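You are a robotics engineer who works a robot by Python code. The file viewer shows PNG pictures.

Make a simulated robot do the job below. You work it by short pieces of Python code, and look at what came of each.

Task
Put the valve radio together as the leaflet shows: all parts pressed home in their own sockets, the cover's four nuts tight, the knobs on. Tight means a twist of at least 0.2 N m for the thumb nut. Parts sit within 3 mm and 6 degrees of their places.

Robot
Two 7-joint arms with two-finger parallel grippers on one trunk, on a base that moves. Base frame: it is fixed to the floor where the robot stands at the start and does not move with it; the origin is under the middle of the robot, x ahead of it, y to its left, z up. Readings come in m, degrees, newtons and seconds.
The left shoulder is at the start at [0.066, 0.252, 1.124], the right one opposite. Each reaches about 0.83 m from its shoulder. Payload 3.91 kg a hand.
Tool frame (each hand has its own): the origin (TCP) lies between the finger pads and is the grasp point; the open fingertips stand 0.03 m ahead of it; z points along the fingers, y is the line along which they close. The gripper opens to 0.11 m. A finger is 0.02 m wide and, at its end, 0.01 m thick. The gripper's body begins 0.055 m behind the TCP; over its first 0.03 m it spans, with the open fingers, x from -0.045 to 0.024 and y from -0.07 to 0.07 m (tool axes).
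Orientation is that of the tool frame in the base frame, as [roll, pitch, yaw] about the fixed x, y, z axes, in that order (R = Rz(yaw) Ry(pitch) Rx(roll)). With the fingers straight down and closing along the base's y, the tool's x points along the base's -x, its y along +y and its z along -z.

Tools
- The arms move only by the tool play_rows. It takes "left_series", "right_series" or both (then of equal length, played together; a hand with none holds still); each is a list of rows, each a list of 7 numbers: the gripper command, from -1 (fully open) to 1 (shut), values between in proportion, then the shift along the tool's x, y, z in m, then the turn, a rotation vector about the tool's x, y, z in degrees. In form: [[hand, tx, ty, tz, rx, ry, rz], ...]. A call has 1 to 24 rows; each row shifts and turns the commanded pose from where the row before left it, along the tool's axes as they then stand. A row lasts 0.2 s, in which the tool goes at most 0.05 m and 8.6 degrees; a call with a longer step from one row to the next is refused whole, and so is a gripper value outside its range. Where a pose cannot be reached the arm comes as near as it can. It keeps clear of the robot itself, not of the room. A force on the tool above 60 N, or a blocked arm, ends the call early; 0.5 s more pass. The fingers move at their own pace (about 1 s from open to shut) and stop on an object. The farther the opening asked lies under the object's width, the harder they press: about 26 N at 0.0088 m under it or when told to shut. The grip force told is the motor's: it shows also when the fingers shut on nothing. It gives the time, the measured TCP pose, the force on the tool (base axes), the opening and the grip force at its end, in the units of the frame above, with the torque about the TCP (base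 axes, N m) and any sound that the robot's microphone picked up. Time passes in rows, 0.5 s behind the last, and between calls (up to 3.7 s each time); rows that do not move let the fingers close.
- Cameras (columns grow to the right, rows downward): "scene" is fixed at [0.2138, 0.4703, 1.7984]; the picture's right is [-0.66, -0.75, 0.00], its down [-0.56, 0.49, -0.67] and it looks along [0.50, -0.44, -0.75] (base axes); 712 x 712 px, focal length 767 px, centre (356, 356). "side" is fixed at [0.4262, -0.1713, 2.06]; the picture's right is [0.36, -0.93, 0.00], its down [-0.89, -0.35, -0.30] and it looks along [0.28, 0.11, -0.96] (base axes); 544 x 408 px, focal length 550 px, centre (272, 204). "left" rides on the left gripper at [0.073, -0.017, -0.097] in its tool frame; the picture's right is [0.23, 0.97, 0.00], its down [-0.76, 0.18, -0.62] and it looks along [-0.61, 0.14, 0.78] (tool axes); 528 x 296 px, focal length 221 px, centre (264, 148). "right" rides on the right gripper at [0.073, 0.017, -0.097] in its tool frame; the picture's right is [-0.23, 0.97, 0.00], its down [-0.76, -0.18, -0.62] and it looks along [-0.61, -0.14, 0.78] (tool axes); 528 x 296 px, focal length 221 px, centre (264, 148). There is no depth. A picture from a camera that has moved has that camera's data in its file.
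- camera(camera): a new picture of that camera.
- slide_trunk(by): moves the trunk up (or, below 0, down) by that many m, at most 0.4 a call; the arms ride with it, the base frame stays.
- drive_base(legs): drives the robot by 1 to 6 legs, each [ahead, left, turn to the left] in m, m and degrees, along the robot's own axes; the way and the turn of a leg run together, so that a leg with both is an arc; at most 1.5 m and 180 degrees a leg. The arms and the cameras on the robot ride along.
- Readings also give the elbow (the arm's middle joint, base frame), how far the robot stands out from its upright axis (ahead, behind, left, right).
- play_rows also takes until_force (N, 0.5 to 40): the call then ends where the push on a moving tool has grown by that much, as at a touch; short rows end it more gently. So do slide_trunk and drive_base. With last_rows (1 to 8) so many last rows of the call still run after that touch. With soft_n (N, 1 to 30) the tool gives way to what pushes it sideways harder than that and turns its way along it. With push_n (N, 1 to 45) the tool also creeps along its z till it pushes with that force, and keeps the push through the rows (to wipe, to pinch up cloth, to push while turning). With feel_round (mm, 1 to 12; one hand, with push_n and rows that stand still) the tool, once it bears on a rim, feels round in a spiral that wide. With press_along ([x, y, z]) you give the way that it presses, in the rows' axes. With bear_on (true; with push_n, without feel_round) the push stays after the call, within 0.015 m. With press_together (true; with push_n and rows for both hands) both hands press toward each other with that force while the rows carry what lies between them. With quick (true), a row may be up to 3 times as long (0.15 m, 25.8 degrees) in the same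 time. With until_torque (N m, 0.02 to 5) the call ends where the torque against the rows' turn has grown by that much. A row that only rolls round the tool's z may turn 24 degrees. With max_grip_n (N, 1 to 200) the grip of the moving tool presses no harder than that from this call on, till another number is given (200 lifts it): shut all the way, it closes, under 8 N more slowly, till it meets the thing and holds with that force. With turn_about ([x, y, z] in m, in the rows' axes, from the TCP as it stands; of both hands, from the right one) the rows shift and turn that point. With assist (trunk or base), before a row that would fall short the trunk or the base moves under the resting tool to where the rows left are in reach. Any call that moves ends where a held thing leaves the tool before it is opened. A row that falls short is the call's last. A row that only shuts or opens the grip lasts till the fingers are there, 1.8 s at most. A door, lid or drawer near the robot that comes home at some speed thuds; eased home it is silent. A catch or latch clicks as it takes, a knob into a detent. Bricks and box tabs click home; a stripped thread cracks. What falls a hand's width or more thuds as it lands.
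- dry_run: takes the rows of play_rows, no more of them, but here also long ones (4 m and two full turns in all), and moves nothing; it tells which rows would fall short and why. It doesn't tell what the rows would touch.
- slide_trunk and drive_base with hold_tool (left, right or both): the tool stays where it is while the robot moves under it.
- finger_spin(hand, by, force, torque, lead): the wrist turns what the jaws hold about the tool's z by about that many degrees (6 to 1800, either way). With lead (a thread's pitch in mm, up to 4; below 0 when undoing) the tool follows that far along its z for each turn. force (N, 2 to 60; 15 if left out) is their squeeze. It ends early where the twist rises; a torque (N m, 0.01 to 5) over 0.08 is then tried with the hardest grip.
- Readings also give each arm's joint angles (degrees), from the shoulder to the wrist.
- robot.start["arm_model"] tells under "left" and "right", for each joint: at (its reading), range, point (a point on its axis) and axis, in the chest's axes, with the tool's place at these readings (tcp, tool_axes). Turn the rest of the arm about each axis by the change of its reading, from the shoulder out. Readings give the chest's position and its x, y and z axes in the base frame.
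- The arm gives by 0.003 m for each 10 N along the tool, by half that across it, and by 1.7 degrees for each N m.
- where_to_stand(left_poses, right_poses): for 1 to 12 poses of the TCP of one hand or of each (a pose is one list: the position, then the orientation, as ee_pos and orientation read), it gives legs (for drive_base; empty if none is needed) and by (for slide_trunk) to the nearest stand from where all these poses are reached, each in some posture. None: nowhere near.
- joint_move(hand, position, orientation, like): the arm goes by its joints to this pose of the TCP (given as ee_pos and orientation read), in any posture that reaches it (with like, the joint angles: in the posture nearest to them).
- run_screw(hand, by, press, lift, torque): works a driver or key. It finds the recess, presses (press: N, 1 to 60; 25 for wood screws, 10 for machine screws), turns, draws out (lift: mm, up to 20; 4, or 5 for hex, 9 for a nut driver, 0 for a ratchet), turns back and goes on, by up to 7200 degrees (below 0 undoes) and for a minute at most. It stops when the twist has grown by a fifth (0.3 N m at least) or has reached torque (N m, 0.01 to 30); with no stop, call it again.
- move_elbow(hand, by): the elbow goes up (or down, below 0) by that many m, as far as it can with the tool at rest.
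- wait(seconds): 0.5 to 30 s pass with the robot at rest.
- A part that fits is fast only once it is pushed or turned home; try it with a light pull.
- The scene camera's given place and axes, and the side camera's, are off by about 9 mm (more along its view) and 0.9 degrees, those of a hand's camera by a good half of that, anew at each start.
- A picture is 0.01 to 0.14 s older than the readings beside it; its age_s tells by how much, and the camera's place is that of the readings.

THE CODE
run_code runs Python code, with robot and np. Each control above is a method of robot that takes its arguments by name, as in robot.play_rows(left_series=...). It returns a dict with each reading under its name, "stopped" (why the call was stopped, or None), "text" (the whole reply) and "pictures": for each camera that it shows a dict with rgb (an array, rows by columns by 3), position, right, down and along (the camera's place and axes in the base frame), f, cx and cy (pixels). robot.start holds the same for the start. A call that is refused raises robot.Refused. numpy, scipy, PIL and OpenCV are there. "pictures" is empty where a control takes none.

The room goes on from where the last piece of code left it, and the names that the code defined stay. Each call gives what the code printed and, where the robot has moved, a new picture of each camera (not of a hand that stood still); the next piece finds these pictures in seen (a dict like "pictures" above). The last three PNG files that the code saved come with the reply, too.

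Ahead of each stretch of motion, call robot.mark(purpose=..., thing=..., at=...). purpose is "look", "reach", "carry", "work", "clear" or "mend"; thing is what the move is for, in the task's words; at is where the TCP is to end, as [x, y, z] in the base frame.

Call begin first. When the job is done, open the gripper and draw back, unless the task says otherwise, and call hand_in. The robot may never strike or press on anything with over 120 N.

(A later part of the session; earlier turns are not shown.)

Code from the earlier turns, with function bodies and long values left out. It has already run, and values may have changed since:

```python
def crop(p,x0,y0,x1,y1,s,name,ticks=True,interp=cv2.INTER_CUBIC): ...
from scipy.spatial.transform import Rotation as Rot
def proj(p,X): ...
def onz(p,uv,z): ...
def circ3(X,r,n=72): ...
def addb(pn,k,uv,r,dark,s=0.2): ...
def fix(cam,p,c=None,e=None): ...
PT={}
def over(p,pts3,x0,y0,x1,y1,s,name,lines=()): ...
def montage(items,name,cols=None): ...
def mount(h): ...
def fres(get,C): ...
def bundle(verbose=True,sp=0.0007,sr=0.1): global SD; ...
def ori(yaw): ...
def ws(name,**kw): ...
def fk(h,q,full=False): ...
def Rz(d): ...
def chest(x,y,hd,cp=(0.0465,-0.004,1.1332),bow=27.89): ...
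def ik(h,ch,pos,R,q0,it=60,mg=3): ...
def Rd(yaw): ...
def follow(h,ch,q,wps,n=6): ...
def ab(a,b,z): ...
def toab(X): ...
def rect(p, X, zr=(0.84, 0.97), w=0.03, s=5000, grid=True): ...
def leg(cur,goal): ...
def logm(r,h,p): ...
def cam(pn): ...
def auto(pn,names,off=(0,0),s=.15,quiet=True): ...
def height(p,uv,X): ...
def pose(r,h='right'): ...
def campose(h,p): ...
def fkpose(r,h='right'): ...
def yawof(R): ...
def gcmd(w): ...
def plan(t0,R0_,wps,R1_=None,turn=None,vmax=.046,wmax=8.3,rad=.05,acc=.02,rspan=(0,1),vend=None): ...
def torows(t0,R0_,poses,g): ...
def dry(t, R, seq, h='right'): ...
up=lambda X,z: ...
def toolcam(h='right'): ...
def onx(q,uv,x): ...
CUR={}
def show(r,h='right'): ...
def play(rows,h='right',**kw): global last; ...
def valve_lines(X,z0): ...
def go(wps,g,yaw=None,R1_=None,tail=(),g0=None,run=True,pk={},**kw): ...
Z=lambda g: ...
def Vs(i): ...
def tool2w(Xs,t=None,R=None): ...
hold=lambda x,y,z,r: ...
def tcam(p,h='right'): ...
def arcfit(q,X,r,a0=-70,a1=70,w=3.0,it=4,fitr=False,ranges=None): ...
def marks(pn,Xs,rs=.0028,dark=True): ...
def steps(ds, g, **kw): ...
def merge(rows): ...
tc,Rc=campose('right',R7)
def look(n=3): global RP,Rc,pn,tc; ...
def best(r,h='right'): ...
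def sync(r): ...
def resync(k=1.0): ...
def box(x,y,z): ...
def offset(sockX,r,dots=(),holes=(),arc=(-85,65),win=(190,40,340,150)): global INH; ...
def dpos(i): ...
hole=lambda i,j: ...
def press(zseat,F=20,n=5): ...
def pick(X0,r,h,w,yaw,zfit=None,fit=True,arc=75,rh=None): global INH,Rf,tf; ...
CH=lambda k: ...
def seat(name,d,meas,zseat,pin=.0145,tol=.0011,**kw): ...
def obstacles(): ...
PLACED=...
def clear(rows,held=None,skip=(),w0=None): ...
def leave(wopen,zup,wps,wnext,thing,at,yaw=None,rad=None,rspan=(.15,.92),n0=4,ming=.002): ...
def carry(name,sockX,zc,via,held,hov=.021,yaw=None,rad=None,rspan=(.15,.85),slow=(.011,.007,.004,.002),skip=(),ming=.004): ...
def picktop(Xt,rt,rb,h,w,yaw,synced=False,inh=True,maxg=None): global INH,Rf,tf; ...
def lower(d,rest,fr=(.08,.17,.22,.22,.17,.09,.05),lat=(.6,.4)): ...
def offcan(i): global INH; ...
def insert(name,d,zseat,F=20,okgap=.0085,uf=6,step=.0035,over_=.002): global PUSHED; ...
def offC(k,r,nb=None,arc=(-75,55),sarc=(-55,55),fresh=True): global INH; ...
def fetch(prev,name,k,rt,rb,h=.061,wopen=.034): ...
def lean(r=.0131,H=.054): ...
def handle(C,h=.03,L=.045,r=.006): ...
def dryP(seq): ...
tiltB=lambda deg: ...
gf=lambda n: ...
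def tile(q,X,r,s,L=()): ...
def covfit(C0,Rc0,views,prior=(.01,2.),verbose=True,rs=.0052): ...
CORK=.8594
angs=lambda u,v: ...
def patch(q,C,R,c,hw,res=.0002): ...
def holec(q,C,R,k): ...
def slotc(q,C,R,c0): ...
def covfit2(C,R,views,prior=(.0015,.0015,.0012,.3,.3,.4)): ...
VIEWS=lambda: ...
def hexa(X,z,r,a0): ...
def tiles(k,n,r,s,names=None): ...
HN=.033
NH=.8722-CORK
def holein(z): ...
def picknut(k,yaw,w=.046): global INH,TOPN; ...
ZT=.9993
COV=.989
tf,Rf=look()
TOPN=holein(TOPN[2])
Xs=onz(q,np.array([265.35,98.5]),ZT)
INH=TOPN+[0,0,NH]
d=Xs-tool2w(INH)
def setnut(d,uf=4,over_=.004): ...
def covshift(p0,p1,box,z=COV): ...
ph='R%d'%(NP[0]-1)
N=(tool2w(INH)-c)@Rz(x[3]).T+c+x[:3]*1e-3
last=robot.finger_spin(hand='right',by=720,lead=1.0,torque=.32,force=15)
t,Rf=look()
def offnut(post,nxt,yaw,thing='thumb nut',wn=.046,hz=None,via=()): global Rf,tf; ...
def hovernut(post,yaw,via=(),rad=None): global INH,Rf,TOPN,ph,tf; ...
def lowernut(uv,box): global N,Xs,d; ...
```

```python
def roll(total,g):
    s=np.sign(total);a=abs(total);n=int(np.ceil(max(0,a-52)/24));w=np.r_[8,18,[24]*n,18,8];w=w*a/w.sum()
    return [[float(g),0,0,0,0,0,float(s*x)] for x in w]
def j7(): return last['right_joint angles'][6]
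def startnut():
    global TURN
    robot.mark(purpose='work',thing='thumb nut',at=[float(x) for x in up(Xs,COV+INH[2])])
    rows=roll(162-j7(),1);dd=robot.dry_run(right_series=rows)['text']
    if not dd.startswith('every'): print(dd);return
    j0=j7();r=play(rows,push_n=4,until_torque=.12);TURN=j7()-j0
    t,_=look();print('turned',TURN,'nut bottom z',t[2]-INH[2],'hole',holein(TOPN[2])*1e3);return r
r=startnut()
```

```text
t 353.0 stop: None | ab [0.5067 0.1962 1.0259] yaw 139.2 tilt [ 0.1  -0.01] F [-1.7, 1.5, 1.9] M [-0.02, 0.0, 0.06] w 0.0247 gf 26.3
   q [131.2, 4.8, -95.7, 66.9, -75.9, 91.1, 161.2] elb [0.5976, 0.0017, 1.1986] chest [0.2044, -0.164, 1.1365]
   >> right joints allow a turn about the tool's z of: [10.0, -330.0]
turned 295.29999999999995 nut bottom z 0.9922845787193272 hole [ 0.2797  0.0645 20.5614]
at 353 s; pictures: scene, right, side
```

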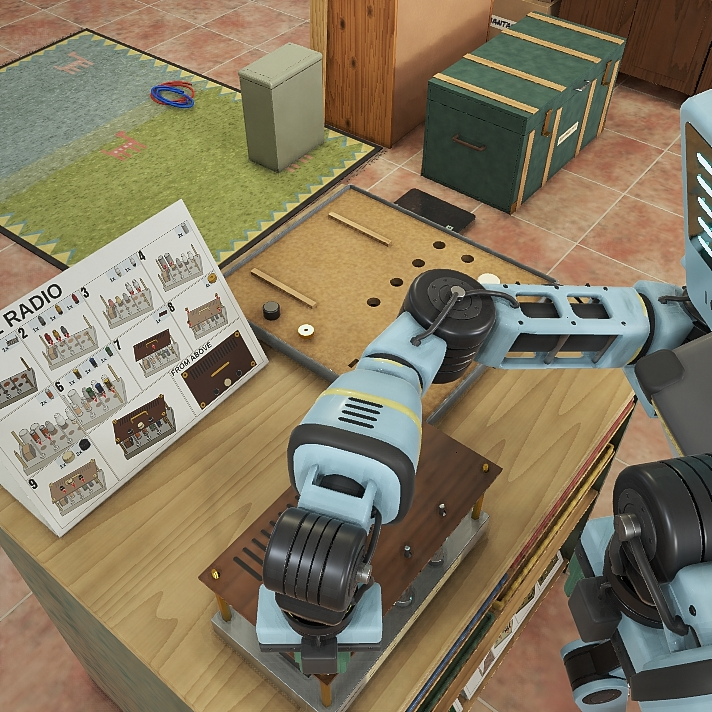

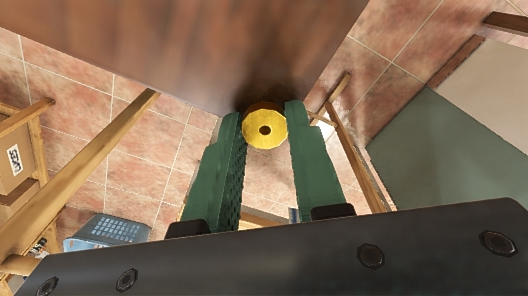

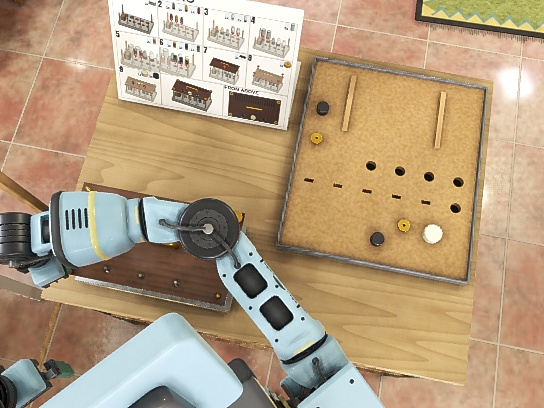

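```python
def stroke(dz=.0009,back=None):
    global TURN
    Rm=pose(last)[1];F=np.array(last['right_wrist_force']);F[2]=0
    e=Rm.T@F*.00012 if np.linalg.norm(F)>2 else np.zeros(3)
    gO=gcmd(.035);rows=roll(-162-j7() if back is None else -back,gO)
    rows[0][1:4]=[float(e[0]),float(e[1]),dz]
    r=play([Z(gO)]+rows+[Z(gcmd(.0165))])
    if r['stopped']: return r
    j0=j7();r=play(roll(162-j0,gcmd(.0165)),until_torque=.12);TURN+=j7()-j0
    t,_=look(2);print('turned',round(TURN),'tcp',toab(t),'hole',holein(TOPN[2])*1e3);return r
r=stroke(dz=0.)
if not r['stopped'] and abs(r['right_moment'][2])<.11 and np.linalg.norm(r['right_wrist_force'])<7: r=stroke()
crop(RP,215,80,315,170,10,'a.png')
```

```text
t 357.6 stop: None | ab [0.5071 0.1976 1.0245] yaw 102.4 tilt [ 0.11 -0.37] F [-0.1, -0.2, 0.1] M [-0.02, -0.01, 0.02] w 0.0252 gf 21.3
   q [123.7, 4.8, -83.4, 67.1, -87.4, 98.6, -160.9] elb [0.6008, 0.004, 1.1696] chest [0.2045, -0.1642, 1.1365]
   >> right joints allow a turn about the tool's z of: [330.0, -10.0]
t 361.2 stop: None | ab [0.5079 0.1979 1.0238] yaw 139.0 tilt [-0.02 -0.24] F [-3.5, -0.8, 0.3] M [0.04, 0.0, -0.01] w 0.0252 gf 21.3
   q [131.1, 4.9, -95.4, 66.8, -76.0, 91.1, 161.2] elb [0.5968, 0.0013, 1.2002] chest [0.2047, -0.1626, 1.1343]
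   >> right joints allow a turn about the tool's z of: [10.0, -330.0]
turned 617 tcp [0.5075 0.1974 1.0232] hole [-0.7685 -0.1778 20.5614]
t 365.7 stop: None | ab [0.508  0.1974 1.0228] yaw 102.4 tilt [-0.02 -0.01] F [1.5, -0.2, 0.5] M [0.02, -0.06, 0.0] w 0.0251 gf 22.4
   q [123.1, 4.7, -84.1, 66.8, -87.1, 98.1, -161.0] elb [0.6004, 0.0048, 1.1661] chest [0.205, -0.164, 1.1392]
   >> right joints allow a turn about the tool's z of: [330.0, -10.0]
t 369.7 stop: None | ab [0.5079 0.1961 1.0226] yaw 139.4 tilt [ 0.15 -0.11] F [0.4, -1.7, -2.0] M [0.05, 0.01, -0.03] w 0.025 gf 22.7
   q [126.2, 5.0, -90.5, 67.0, -81.7, 93.7, 161.6] elb [0.5982, 0.0031, 1.1866] chest [0.2047, -0.1659, 1.1434]
   >> right joints allow a turn about the tool's z of: [10.0, -330.0]
turned 940 tcp [0.5076 0.1967 1.0223] hole [-1.2746 -0.2292 20.5614]
at 370 s; pictures: scene, right, side, a.png
```

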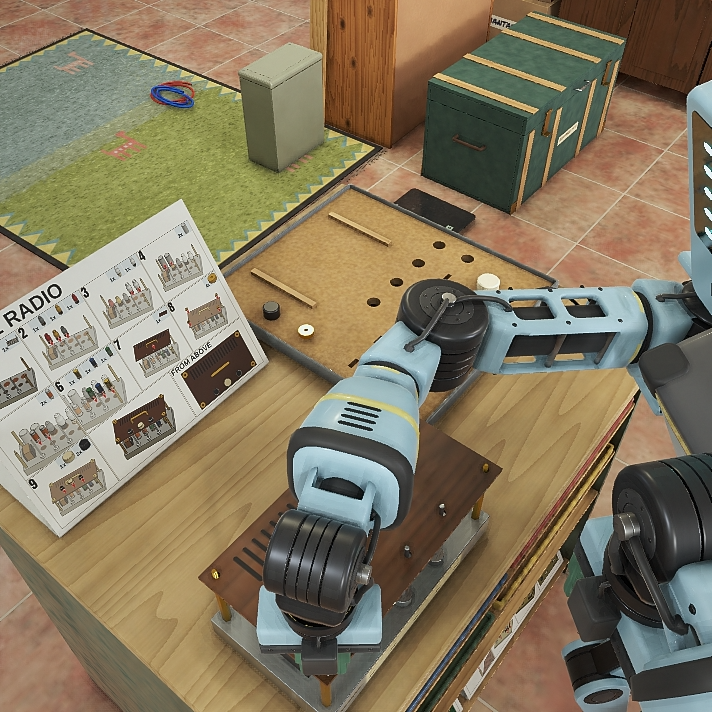

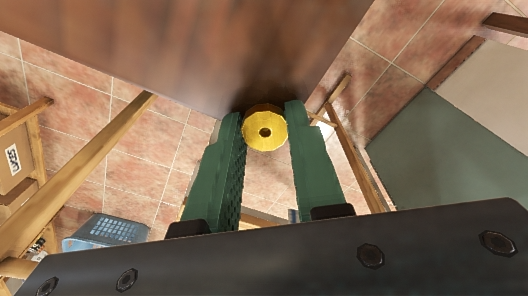

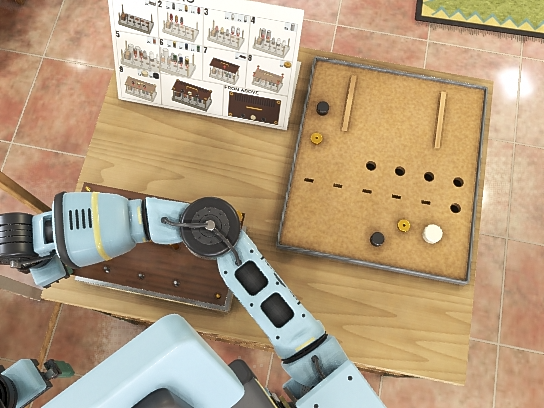

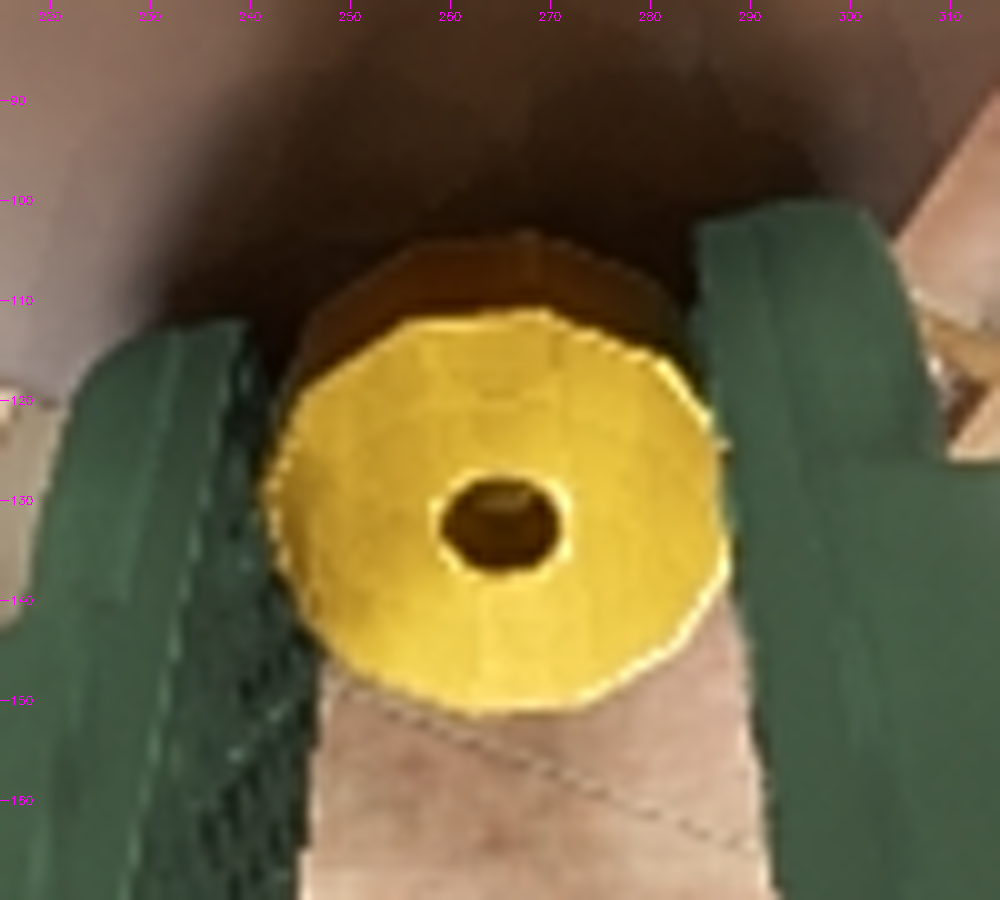

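```python
for i in range(2):
    r=stroke(dz=0.)
    if r['stopped'] or abs(r['right_moment'][2])>.11 or np.linalg.norm(r['right_wrist_force'])>8: break
crop(RP,215,80,315,170,10,'a.png')
```

```text
t 374.5 stop: None | ab [0.5081 0.197  1.0249] yaw 103.1 tilt [ 0.19 -0.  ] F [1.1, 0.8, -0.5] M [0.0, -0.01, 0.04] w 0.0246 gf 20.8
   q [122.0, 4.5, -83.0, 66.6, -88.5, 98.8, -161.9] elb [0.5995, 0.0081, 1.1662] chest [0.2047, -0.166, 1.1434]
   >> right joints allow a turn about the tool's z of: [330.0, -10.0]
t 378.1 stop: None | ab [0.5071 0.197  1.0232] yaw 139.3 tilt [-0.04 -0.11] F [-0.9, -0.8, -0.4] M [-0.01, -0.02, 0.03] w 0.0243 gf 25.6
   q [129.1, 4.9, -92.5, 66.8, -78.8, 93.0, 161.4] elb [0.5985, 0.0007, 1.1934] chest [0.2047, -0.1637, 1.1348]
   >> right joints allow a turn about the tool's z of: [10.0, -330.0]
turned 1263 tcp [0.507  0.197  1.0234] hole [-0.0389 -0.0168 20.5614]
t 382.6 stop: None | ab [0.5076 0.1973 1.0239] yaw 102.5 tilt [0.2  0.09] F [2.1, 0.6, 0.5] M [0.04, -0.02, 0.0] w 0.0249 gf 22.1
   q [123.4, 4.5, -82.8, 66.7, -87.9, 99.4, -161.0] elb [0.5976, 0.0044, 1.1636] chest [0.2048, -0.1638, 1.1348]
   >> right joints allow a turn about the tool's z of: [330.0, -10.0]
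t 385.1 stop: stopped in row 10 (right hand): the torque grew by the amount asked; the commanded pose is now the measured one | ab [0.5074 0.1973 1.0245] yaw -80.7 tilt [ 0.   -0.15] F [0.2, 1.9, 0.1] M [0.06, 0.01, -0.12] w 0.0249 gf 21.2
   q [127.3, 4.9, -87.4, 66.8, -82.9, 96.7, 22.0] elb [0.5999, 0.0043, 1.1745] chest [0.2047, -0.1625, 1.1308]
   >> right joints allow a turn about the tool's z of: [150.0, -190.0]
   >> stopped in row 10 (right hand): the torque grew by the amount asked; the commanded pose is now the measured one
turned 1446 tcp [0.5076 0.197  1.0243] hole [ 0.0991 -0.0318 20.5614]
at 385 s; pictures: scene, right, side, a.png
```

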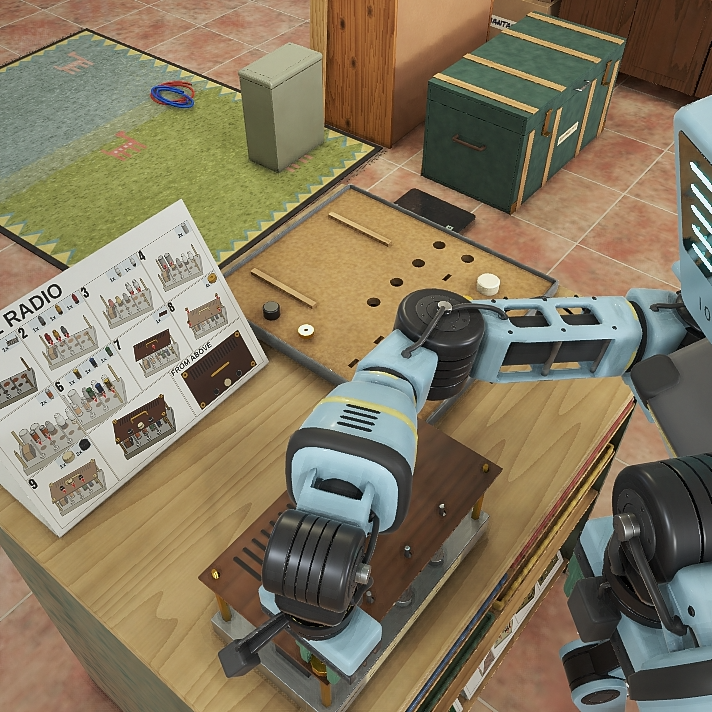

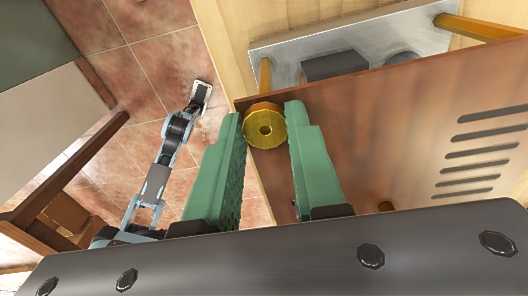

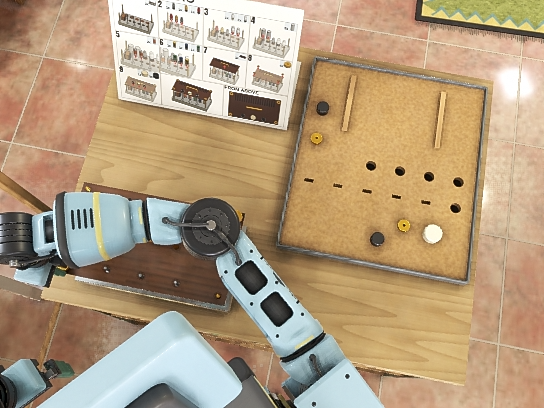

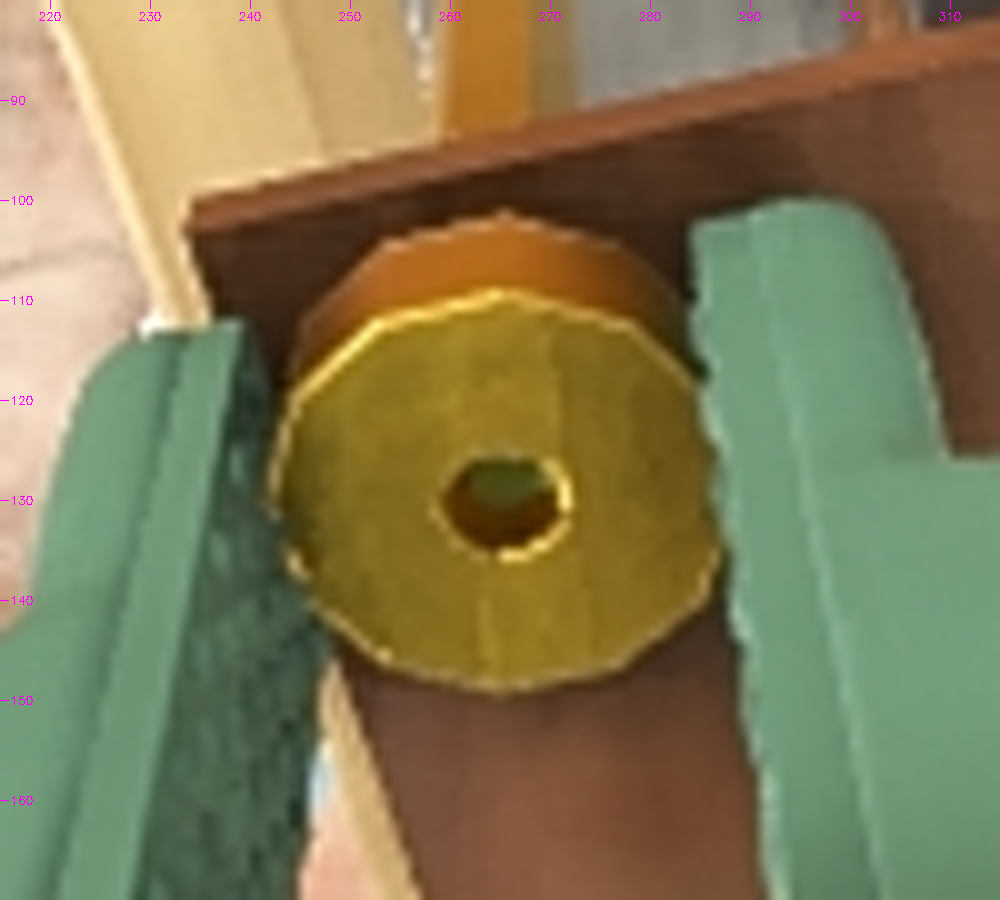

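```python
def tighten(first=9,goal=.27):
    a=first;log=[]
    for i in range(5):
        n=max(2,int(np.ceil(a/4)));r=play([[1,0,0,0,0,0,float(a/n)]]*n);M=r['right_moment'][2];log.append((round(a,1),j7(),M))
        if M>=goal or r['stopped']: break
        a=float(np.clip((.33-M)/.012,4,14))
    print(log);look(2);print('hole',holein(TOPN[2])*1e3);crop(RP,215,80,315,170,10,'a.png');return M
M=tighten()
```

```text
t 386.5 stop: None | ab [0.5077 0.1972 1.0245] yaw -89.4 tilt [ 0.01 -0.16] F [0.4, 0.7, 2.5] M [0.01, -0.02, 0.11] w 0.0249 gf 20.8
   q [127.4, 4.9, -87.6, 66.7, -82.7, 96.6, 30.7] elb [0.5999, 0.0043, 1.1745] chest [0.2048, -0.1627, 1.1309]
   >> right joints allow a turn about the tool's z of: [140.0, -200.0]
t 387.6 stop: None | ab [0.5077 0.1972 1.0243] yaw -103.1 tilt [-0.03 -0.11] F [0.1, 1.6, 3.4] M [0.01, 0.0, 0.24] w 0.0249 gf 21.0
   q [127.6, 4.9, -88.0, 66.7, -82.4, 96.4, 44.3] elb [0.5996, 0.0055, 1.1756] chest [0.2047, -0.1627, 1.1308]
   >> right joints allow a turn about the tool's z of: [130.0, -210.0]
t 388.5 stop: None | ab [0.5077 0.1973 1.0242] yaw -110.6 tilt [-0.07 -0.11] F [-0.7, 1.7, -0.4] M [-0.04, -0.06, 0.21] w 0.0249 gf 20.8
   q [127.7, 4.9, -88.2, 66.7, -82.2, 96.2, 51.8] elb [0.6005, 0.0043, 1.1775] chest [0.2048, -0.1626, 1.1308]
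   >> right joints allow a turn about the tool's z of: [120.0, -220.0]
t 389.5 stop: None | ab [0.5074 0.1968 1.0245] yaw -120.6 tilt [-0.05  0.  ] F [-0.3, 0.9, 3.0] M [-0.01, -0.01, 0.27] w 0.0249 gf 21.6
   q [127.9, 5.0, -88.4, 66.9, -82.0, 96.0, 61.8] elb [0.5998, 0.0037, 1.1793] chest [0.2047, -0.1628, 1.1308]
   >> right joints allow a turn about the tool's z of: [110.0, -230.0]
[(9, 30.7, 0.11), (14.0, 44.3, 0.24), (7.5, 51.8, 0.21), (10.0, 61.8, 0.27)]
hole [ 0.2448  0.0862 20.5614]
at 389 s; pictures: scene, right, side, a.png
```

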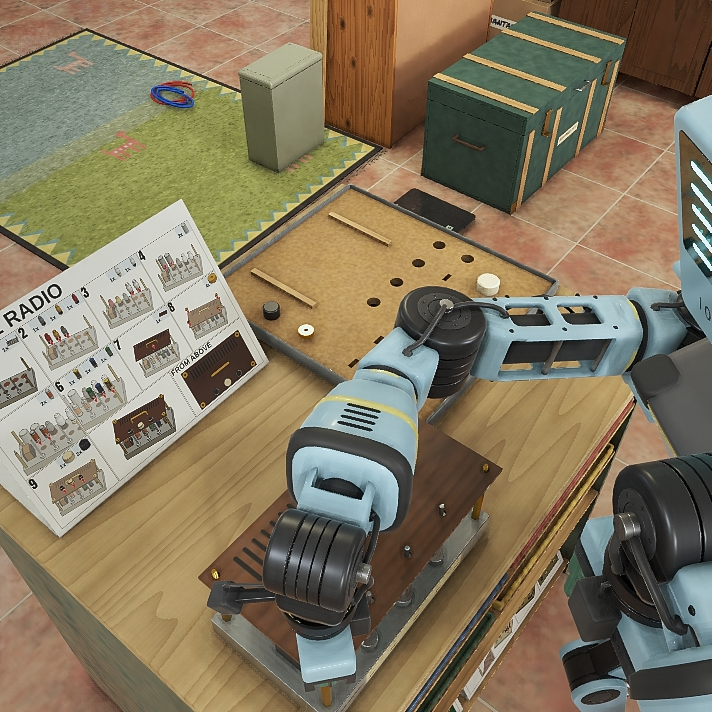

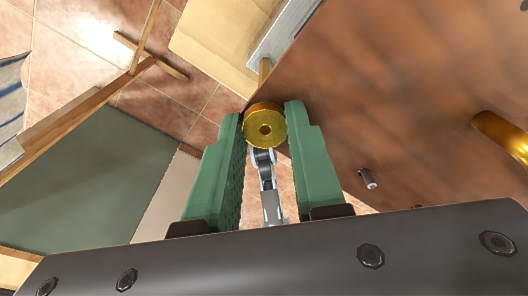

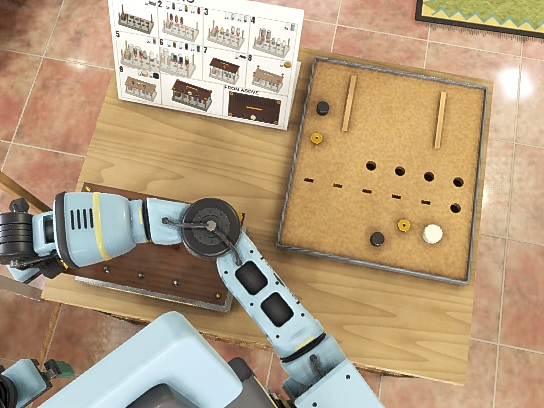

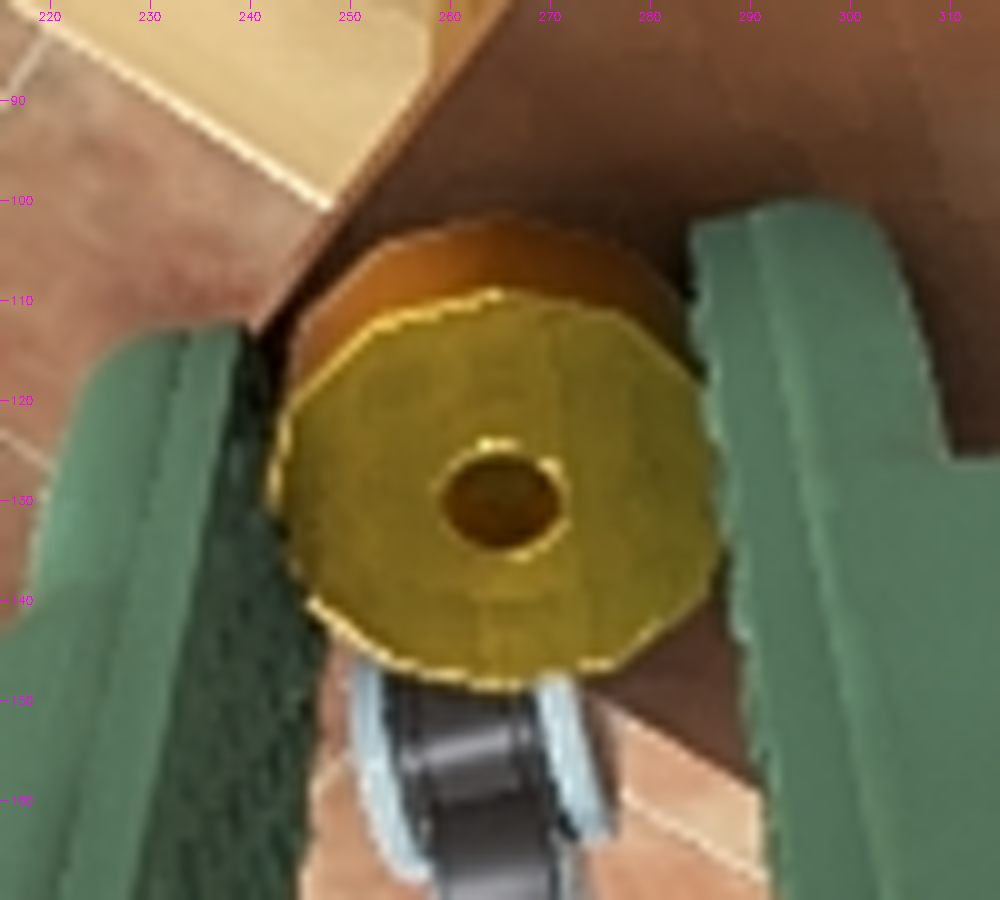

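```python
r=play([[1,0,0,0,0,0,a] for a in(3,4,3)]);print('twist',r['right_moment'][2])
if r['right_moment'][2]>=.26:
    if offnut('postNL','nutD',-60): picknut('nutD',-60)
```

```text
t 390.3 stop: None | ab [0.5073 0.1967 1.0241] yaw -130.4 tilt [0.09 0.07] F [0.7, 0.4, 2.7] M [0.01, -0.02, 0.31] w 0.0249 gf 21.5
   q [128.0, 5.1, -88.7, 67.1, -81.8, 95.7, 71.8] elb [0.5995, 0.0038, 1.1799] chest [0.2047, -0.1627, 1.1308]
   >> right joints allow a turn about the tool's z of: [100.0, -240.0]
twist 0.31
   gaps mm [(('npostNL', 'f1'), 4), (('npostNL', 'f-1'), 6), (('hdl6', 'f-1'), 7), (('hdl6', 'f1'), 8)]
t 390.9 stop: None | ab [0.5078 0.1963 1.0233] yaw -131.1 tilt [0.07 0.12] F [0.2, -1.1, 1.0] M [0.03, -0.01, -0.02] w 0.0356 gf 0.2
   q [128.0, 5.1, -88.8, 67.2, -81.9, 95.6, 72.5] elb [0.6004, 0.0041, 1.1796] chest [0.2048, -0.1626, 1.1308]
   >> right joints allow a turn about the tool's z of: [100.0, -240.0]
t 394.9 stop: None | ab [ 0.9285 -0.2401  0.9272] yaw -59.4 tilt [ 0.28 -0.16] F [-0.4, 0.1, -1.2] M [0.03, -0.01, -0.01] w 0.0461 gf 0.1
   q [112.7, 70.4, -84.3, 68.1, -91.9, 90.5, -64.1] elb [0.7608, -0.3133, 1.1193] chest [0.205, -0.1637, 1.1359]
   >> right joints allow a turn about the tool's z of: [230.0, -100.0]
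   rows 18 err mm [ 2.6  1.7 -0.2]
nut at [ 0.9264 -0.2415  0.8722] dev [0.2804 0.7056 0.    ]
t 396.8 stop: None | ab [ 0.9276 -0.2415  0.892 ] yaw -59.8 tilt [-0.    0.04] F [1.0, -0.1, -0.4] M [-0.01, 0.0, -0.04] w 0.0246 gf 25.9
   q [108.5, 70.6, -84.8, 68.4, -91.6, 85.6, -63.6] elb [0.7604, -0.3193, 1.1095] chest [0.2049, -0.1638, 1.1359]
   >> right joints allow a turn about the tool's z of: [230.0, -100.0]
   rows 4 err mm [ 1.2  0.  -0.4]
in hand [-1.0031 -0.121  32.4788]
at 397 s; pictures: scene, right, side, c.png
```

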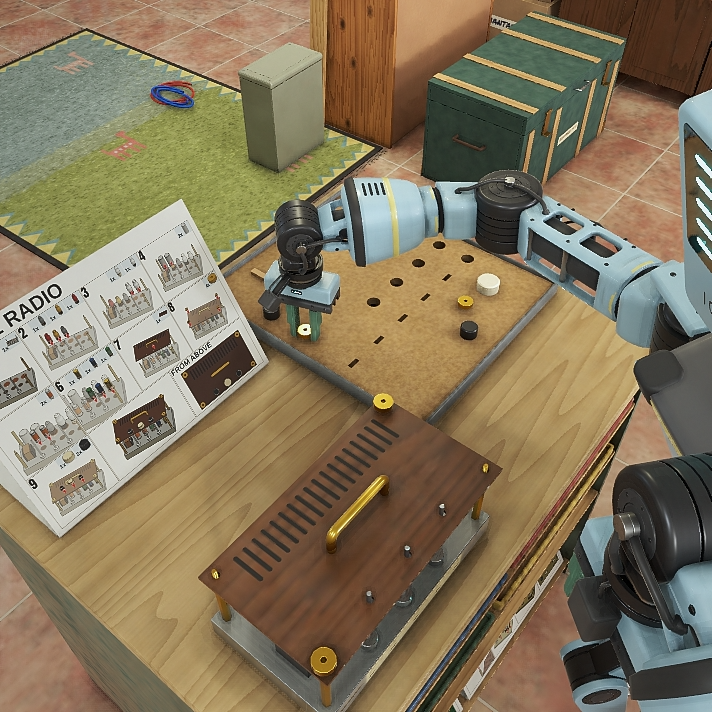

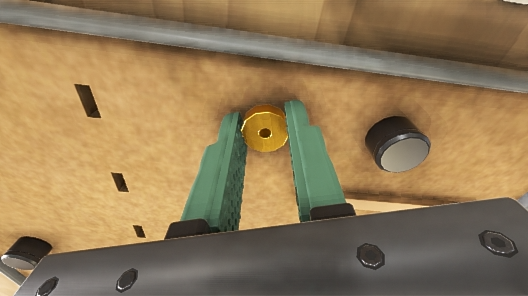

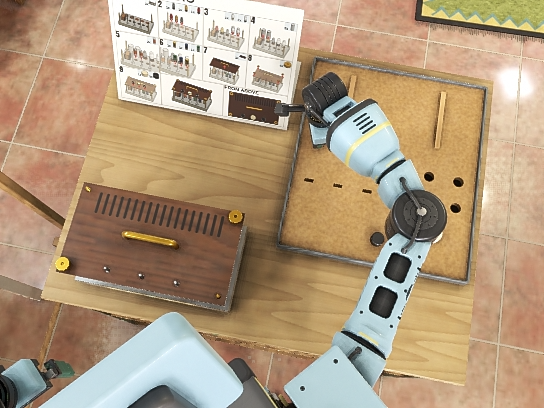

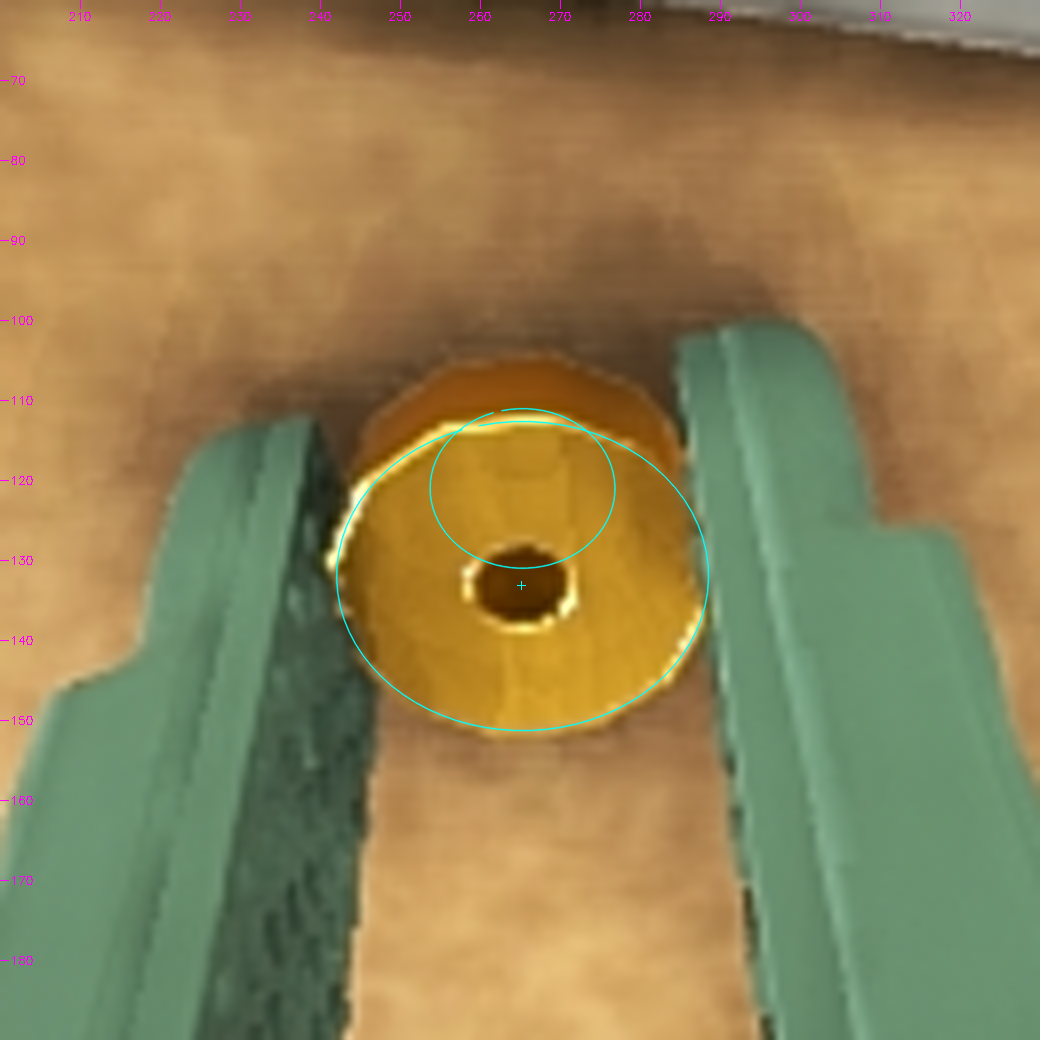

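```python
hovernut('postFL',60)
```

```text
gaps mm [(('red', 'part'), 37), (('blackB', 'F1'), 39), (('blackB', 'f1'), 40), (('red', 'f-1'), 41)]
t 401.5 stop: None | ab [0.6643 0.1957 1.063 ] yaw 60.4 tilt [-0.01 -0.31] F [0.2, 0.2, -0.3] M [0.0, 0.02, 0.01] w 0.0246 gf 26.4
   q [126.3, 4.0, -82.1, 35.5, -91.8, 102.0, -149.6] elb [0.5909, 0.006, 1.1876] chest [0.2044, -0.165, 1.1415]
   >> right joints allow a turn about the tool's z of: [320.0, -20.0]
   rows 22 err mm [ -1.9  -0.2 -11.7]
   err mm [-1.9 -0.2  0.3]
[0.664  0.1961 1.0628] [ 0.4507 -0.6848  0.4445]
[-1.0275 -0.0445 19.6788]
expected px [261.6681 100.6188]
at 402 s; pictures: scene, right, side, a.png, b.png
```

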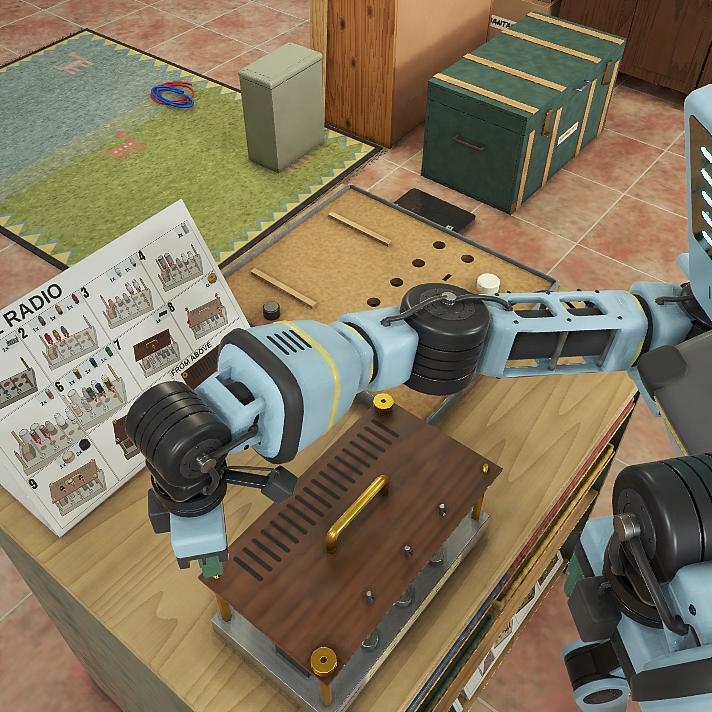

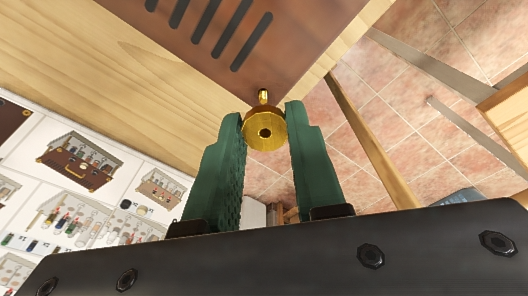

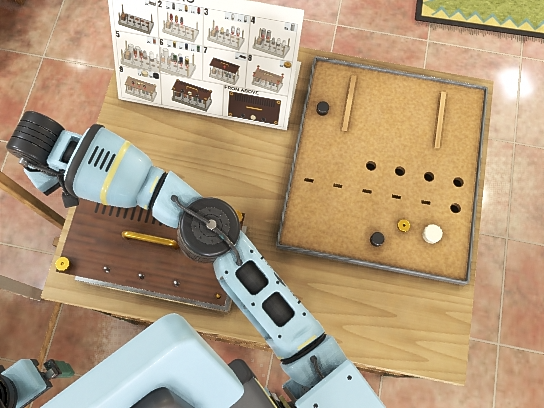

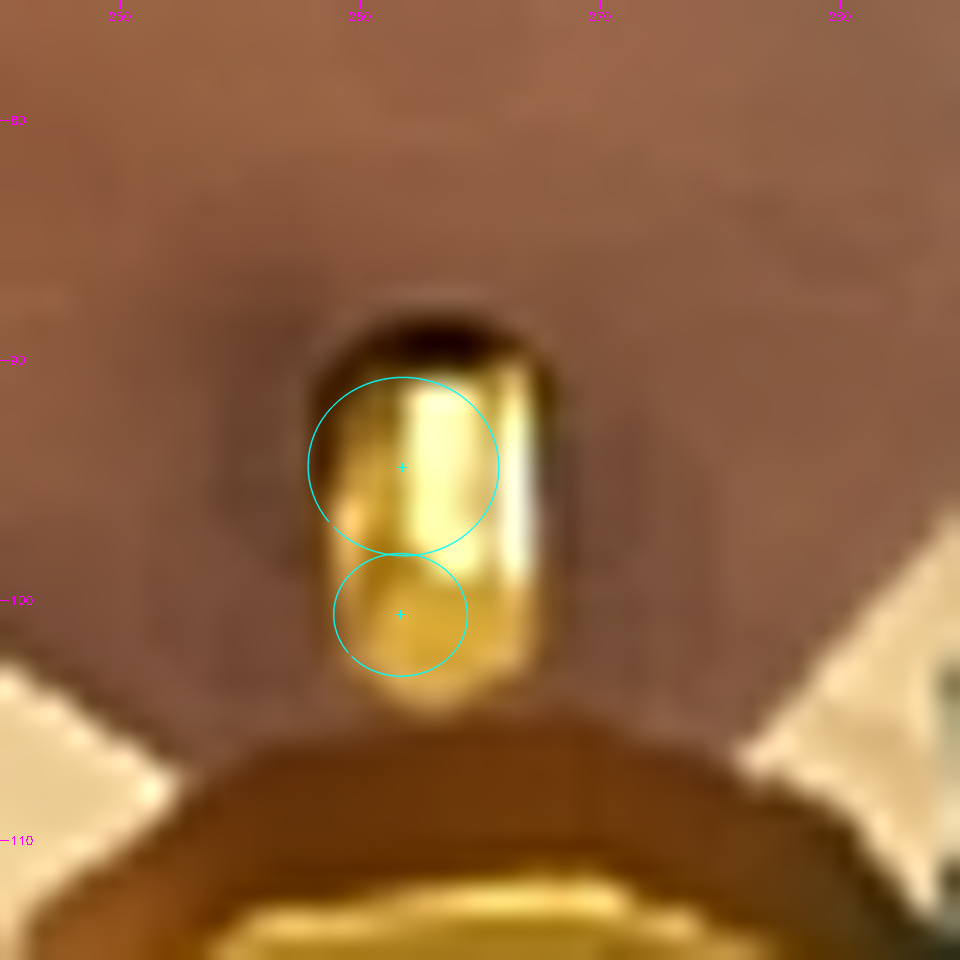

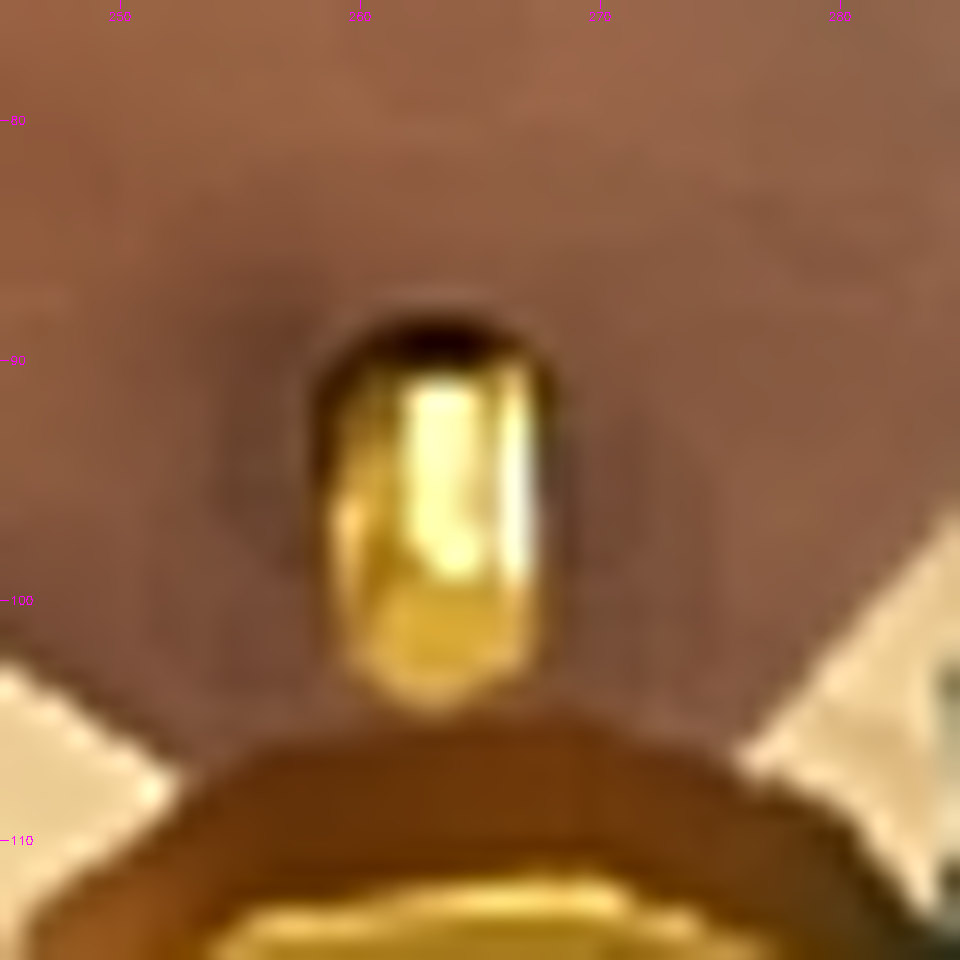

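```python
lowernut([263.05,101.67],(.60,.675,.115,.17))
print(robot.dry_run(right_series=roll(160-j7(),1))['text'])
```

```text
stud [0.6671 0.198  0.9989] offset mm [  2.835    0.2281 -30.973 ]
t 403.9 stop: stopped in row 10 (right hand): the force on the tool changed by as much as was asked; the commanded pose now lies on the row's line, as far along as the tool got | ab [0.6694 0.1949 1.0323] yaw 60.3 tilt [-0.11 -0.19] F [-0.3, -0.3, 0.0] M [-0.01, 0.02, -0.03] w 0.0246 gf 25.8
   q [123.4, 5.7, -82.7, 38.2, -92.4, 99.5, -148.7] elb [0.6029, 0.0017, 1.1709] chest [0.2043, -0.1651, 1.1415]
   >> right joints allow a turn about the tool's z of: [320.0, -20.0]
   >> stopped in row 10 (right hand): the force on the tool changed by as much as was asked; the commanded pose now lies on the row's line, as far along as the tool got
nut bottom z 0.9995122424672551 [0.6688 0.1949 1.032 ] hole [-1.0274 -0.0456 19.6788]
shift [-0.3848  1.6366  0.0108] yaw -0.12 n 5023 rms 0.027 0.23
nut-stud mm [ 1.3882 -0.772   0.2321]
every row is in reach
at 404 s; pictures: scene, right, side, a.png
```

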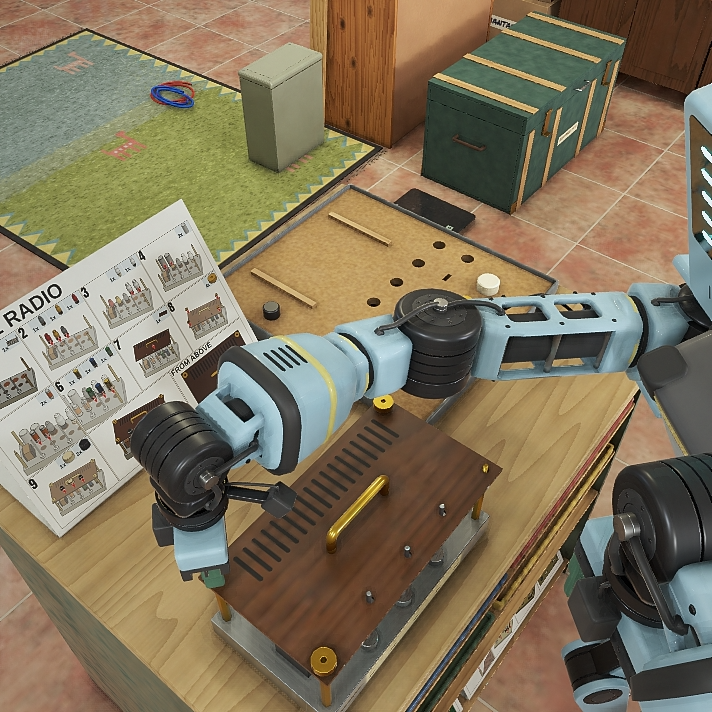

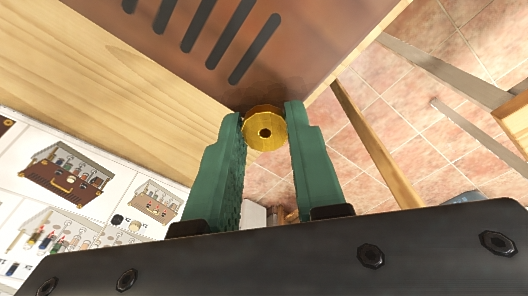

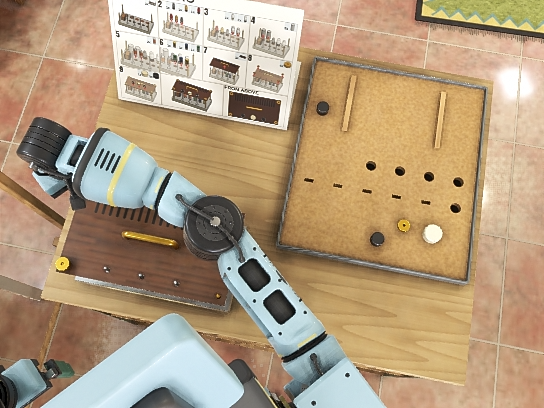

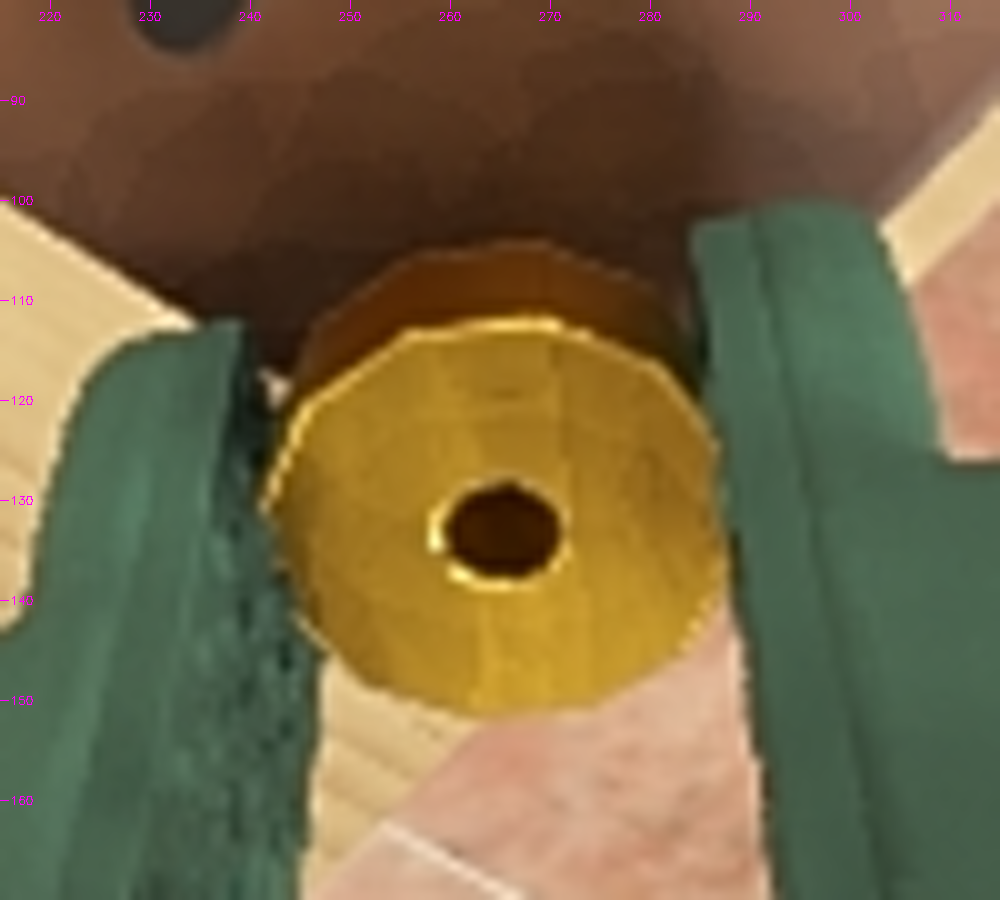

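```python
def renut(box,k=.8):
    global N
    e=(Xs-N)*k
    r=steps([[e[0]*.6,e[1]*.6,.0002],[e[0]*.4,e[1]*.4,0],[0,0,-.002],[0,0,-.003],[0,0,-.003]],1,until_force=4)
    t,_=look();print('nut bottom z',t[2]-INH[2],'hole',holein(TOPN[2])*1e3)
    x=covshift(ph,pn,box,COV+Xs[2]-ZT);c=cam(pn)['position'];N=(tool2w(INH)-c)@Rz(x[3]).T+c+x[:3]*1e-3
    print('nut-stud mm',toab(N-Xs)*1e3)
renut((.60,.675,.115,.17))
```

```text
t 405.7 stop: stopped in row 5 (right hand): the force on the tool changed by as much as was asked; the commanded pose now lies on the row's line, as far along as the tool got | ab [0.6665 0.197  1.0257] yaw 60.4 tilt [-0.13 -0.31] F [0.4, -0.3, -0.4] M [-0.03, 0.03, 0.02] w 0.0246 gf 26.2
   q [122.8, 5.7, -82.8, 38.7, -92.6, 98.8, -148.4] elb [0.6048, 0.0028, 1.1681] chest [0.2043, -0.165, 1.1415]
   >> right joints allow a turn about the tool's z of: [320.0, -20.0]
   >> stopped in row 5 (right hand): the force on the tool changed by as much as was asked; the commanded pose now lies on the row's line, as far along as the tool got
nut bottom z 0.9928541155677064 hole [-1.0287 -0.0434 19.6788]
shift [-2.0877  1.3202 -0.3806] yaw -0.01 n 4937 rms 0.03 0.23
nut-stud mm [ 0.2933  0.4885 -6.865 ]
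at 406 s; pictures: scene, right, side
```

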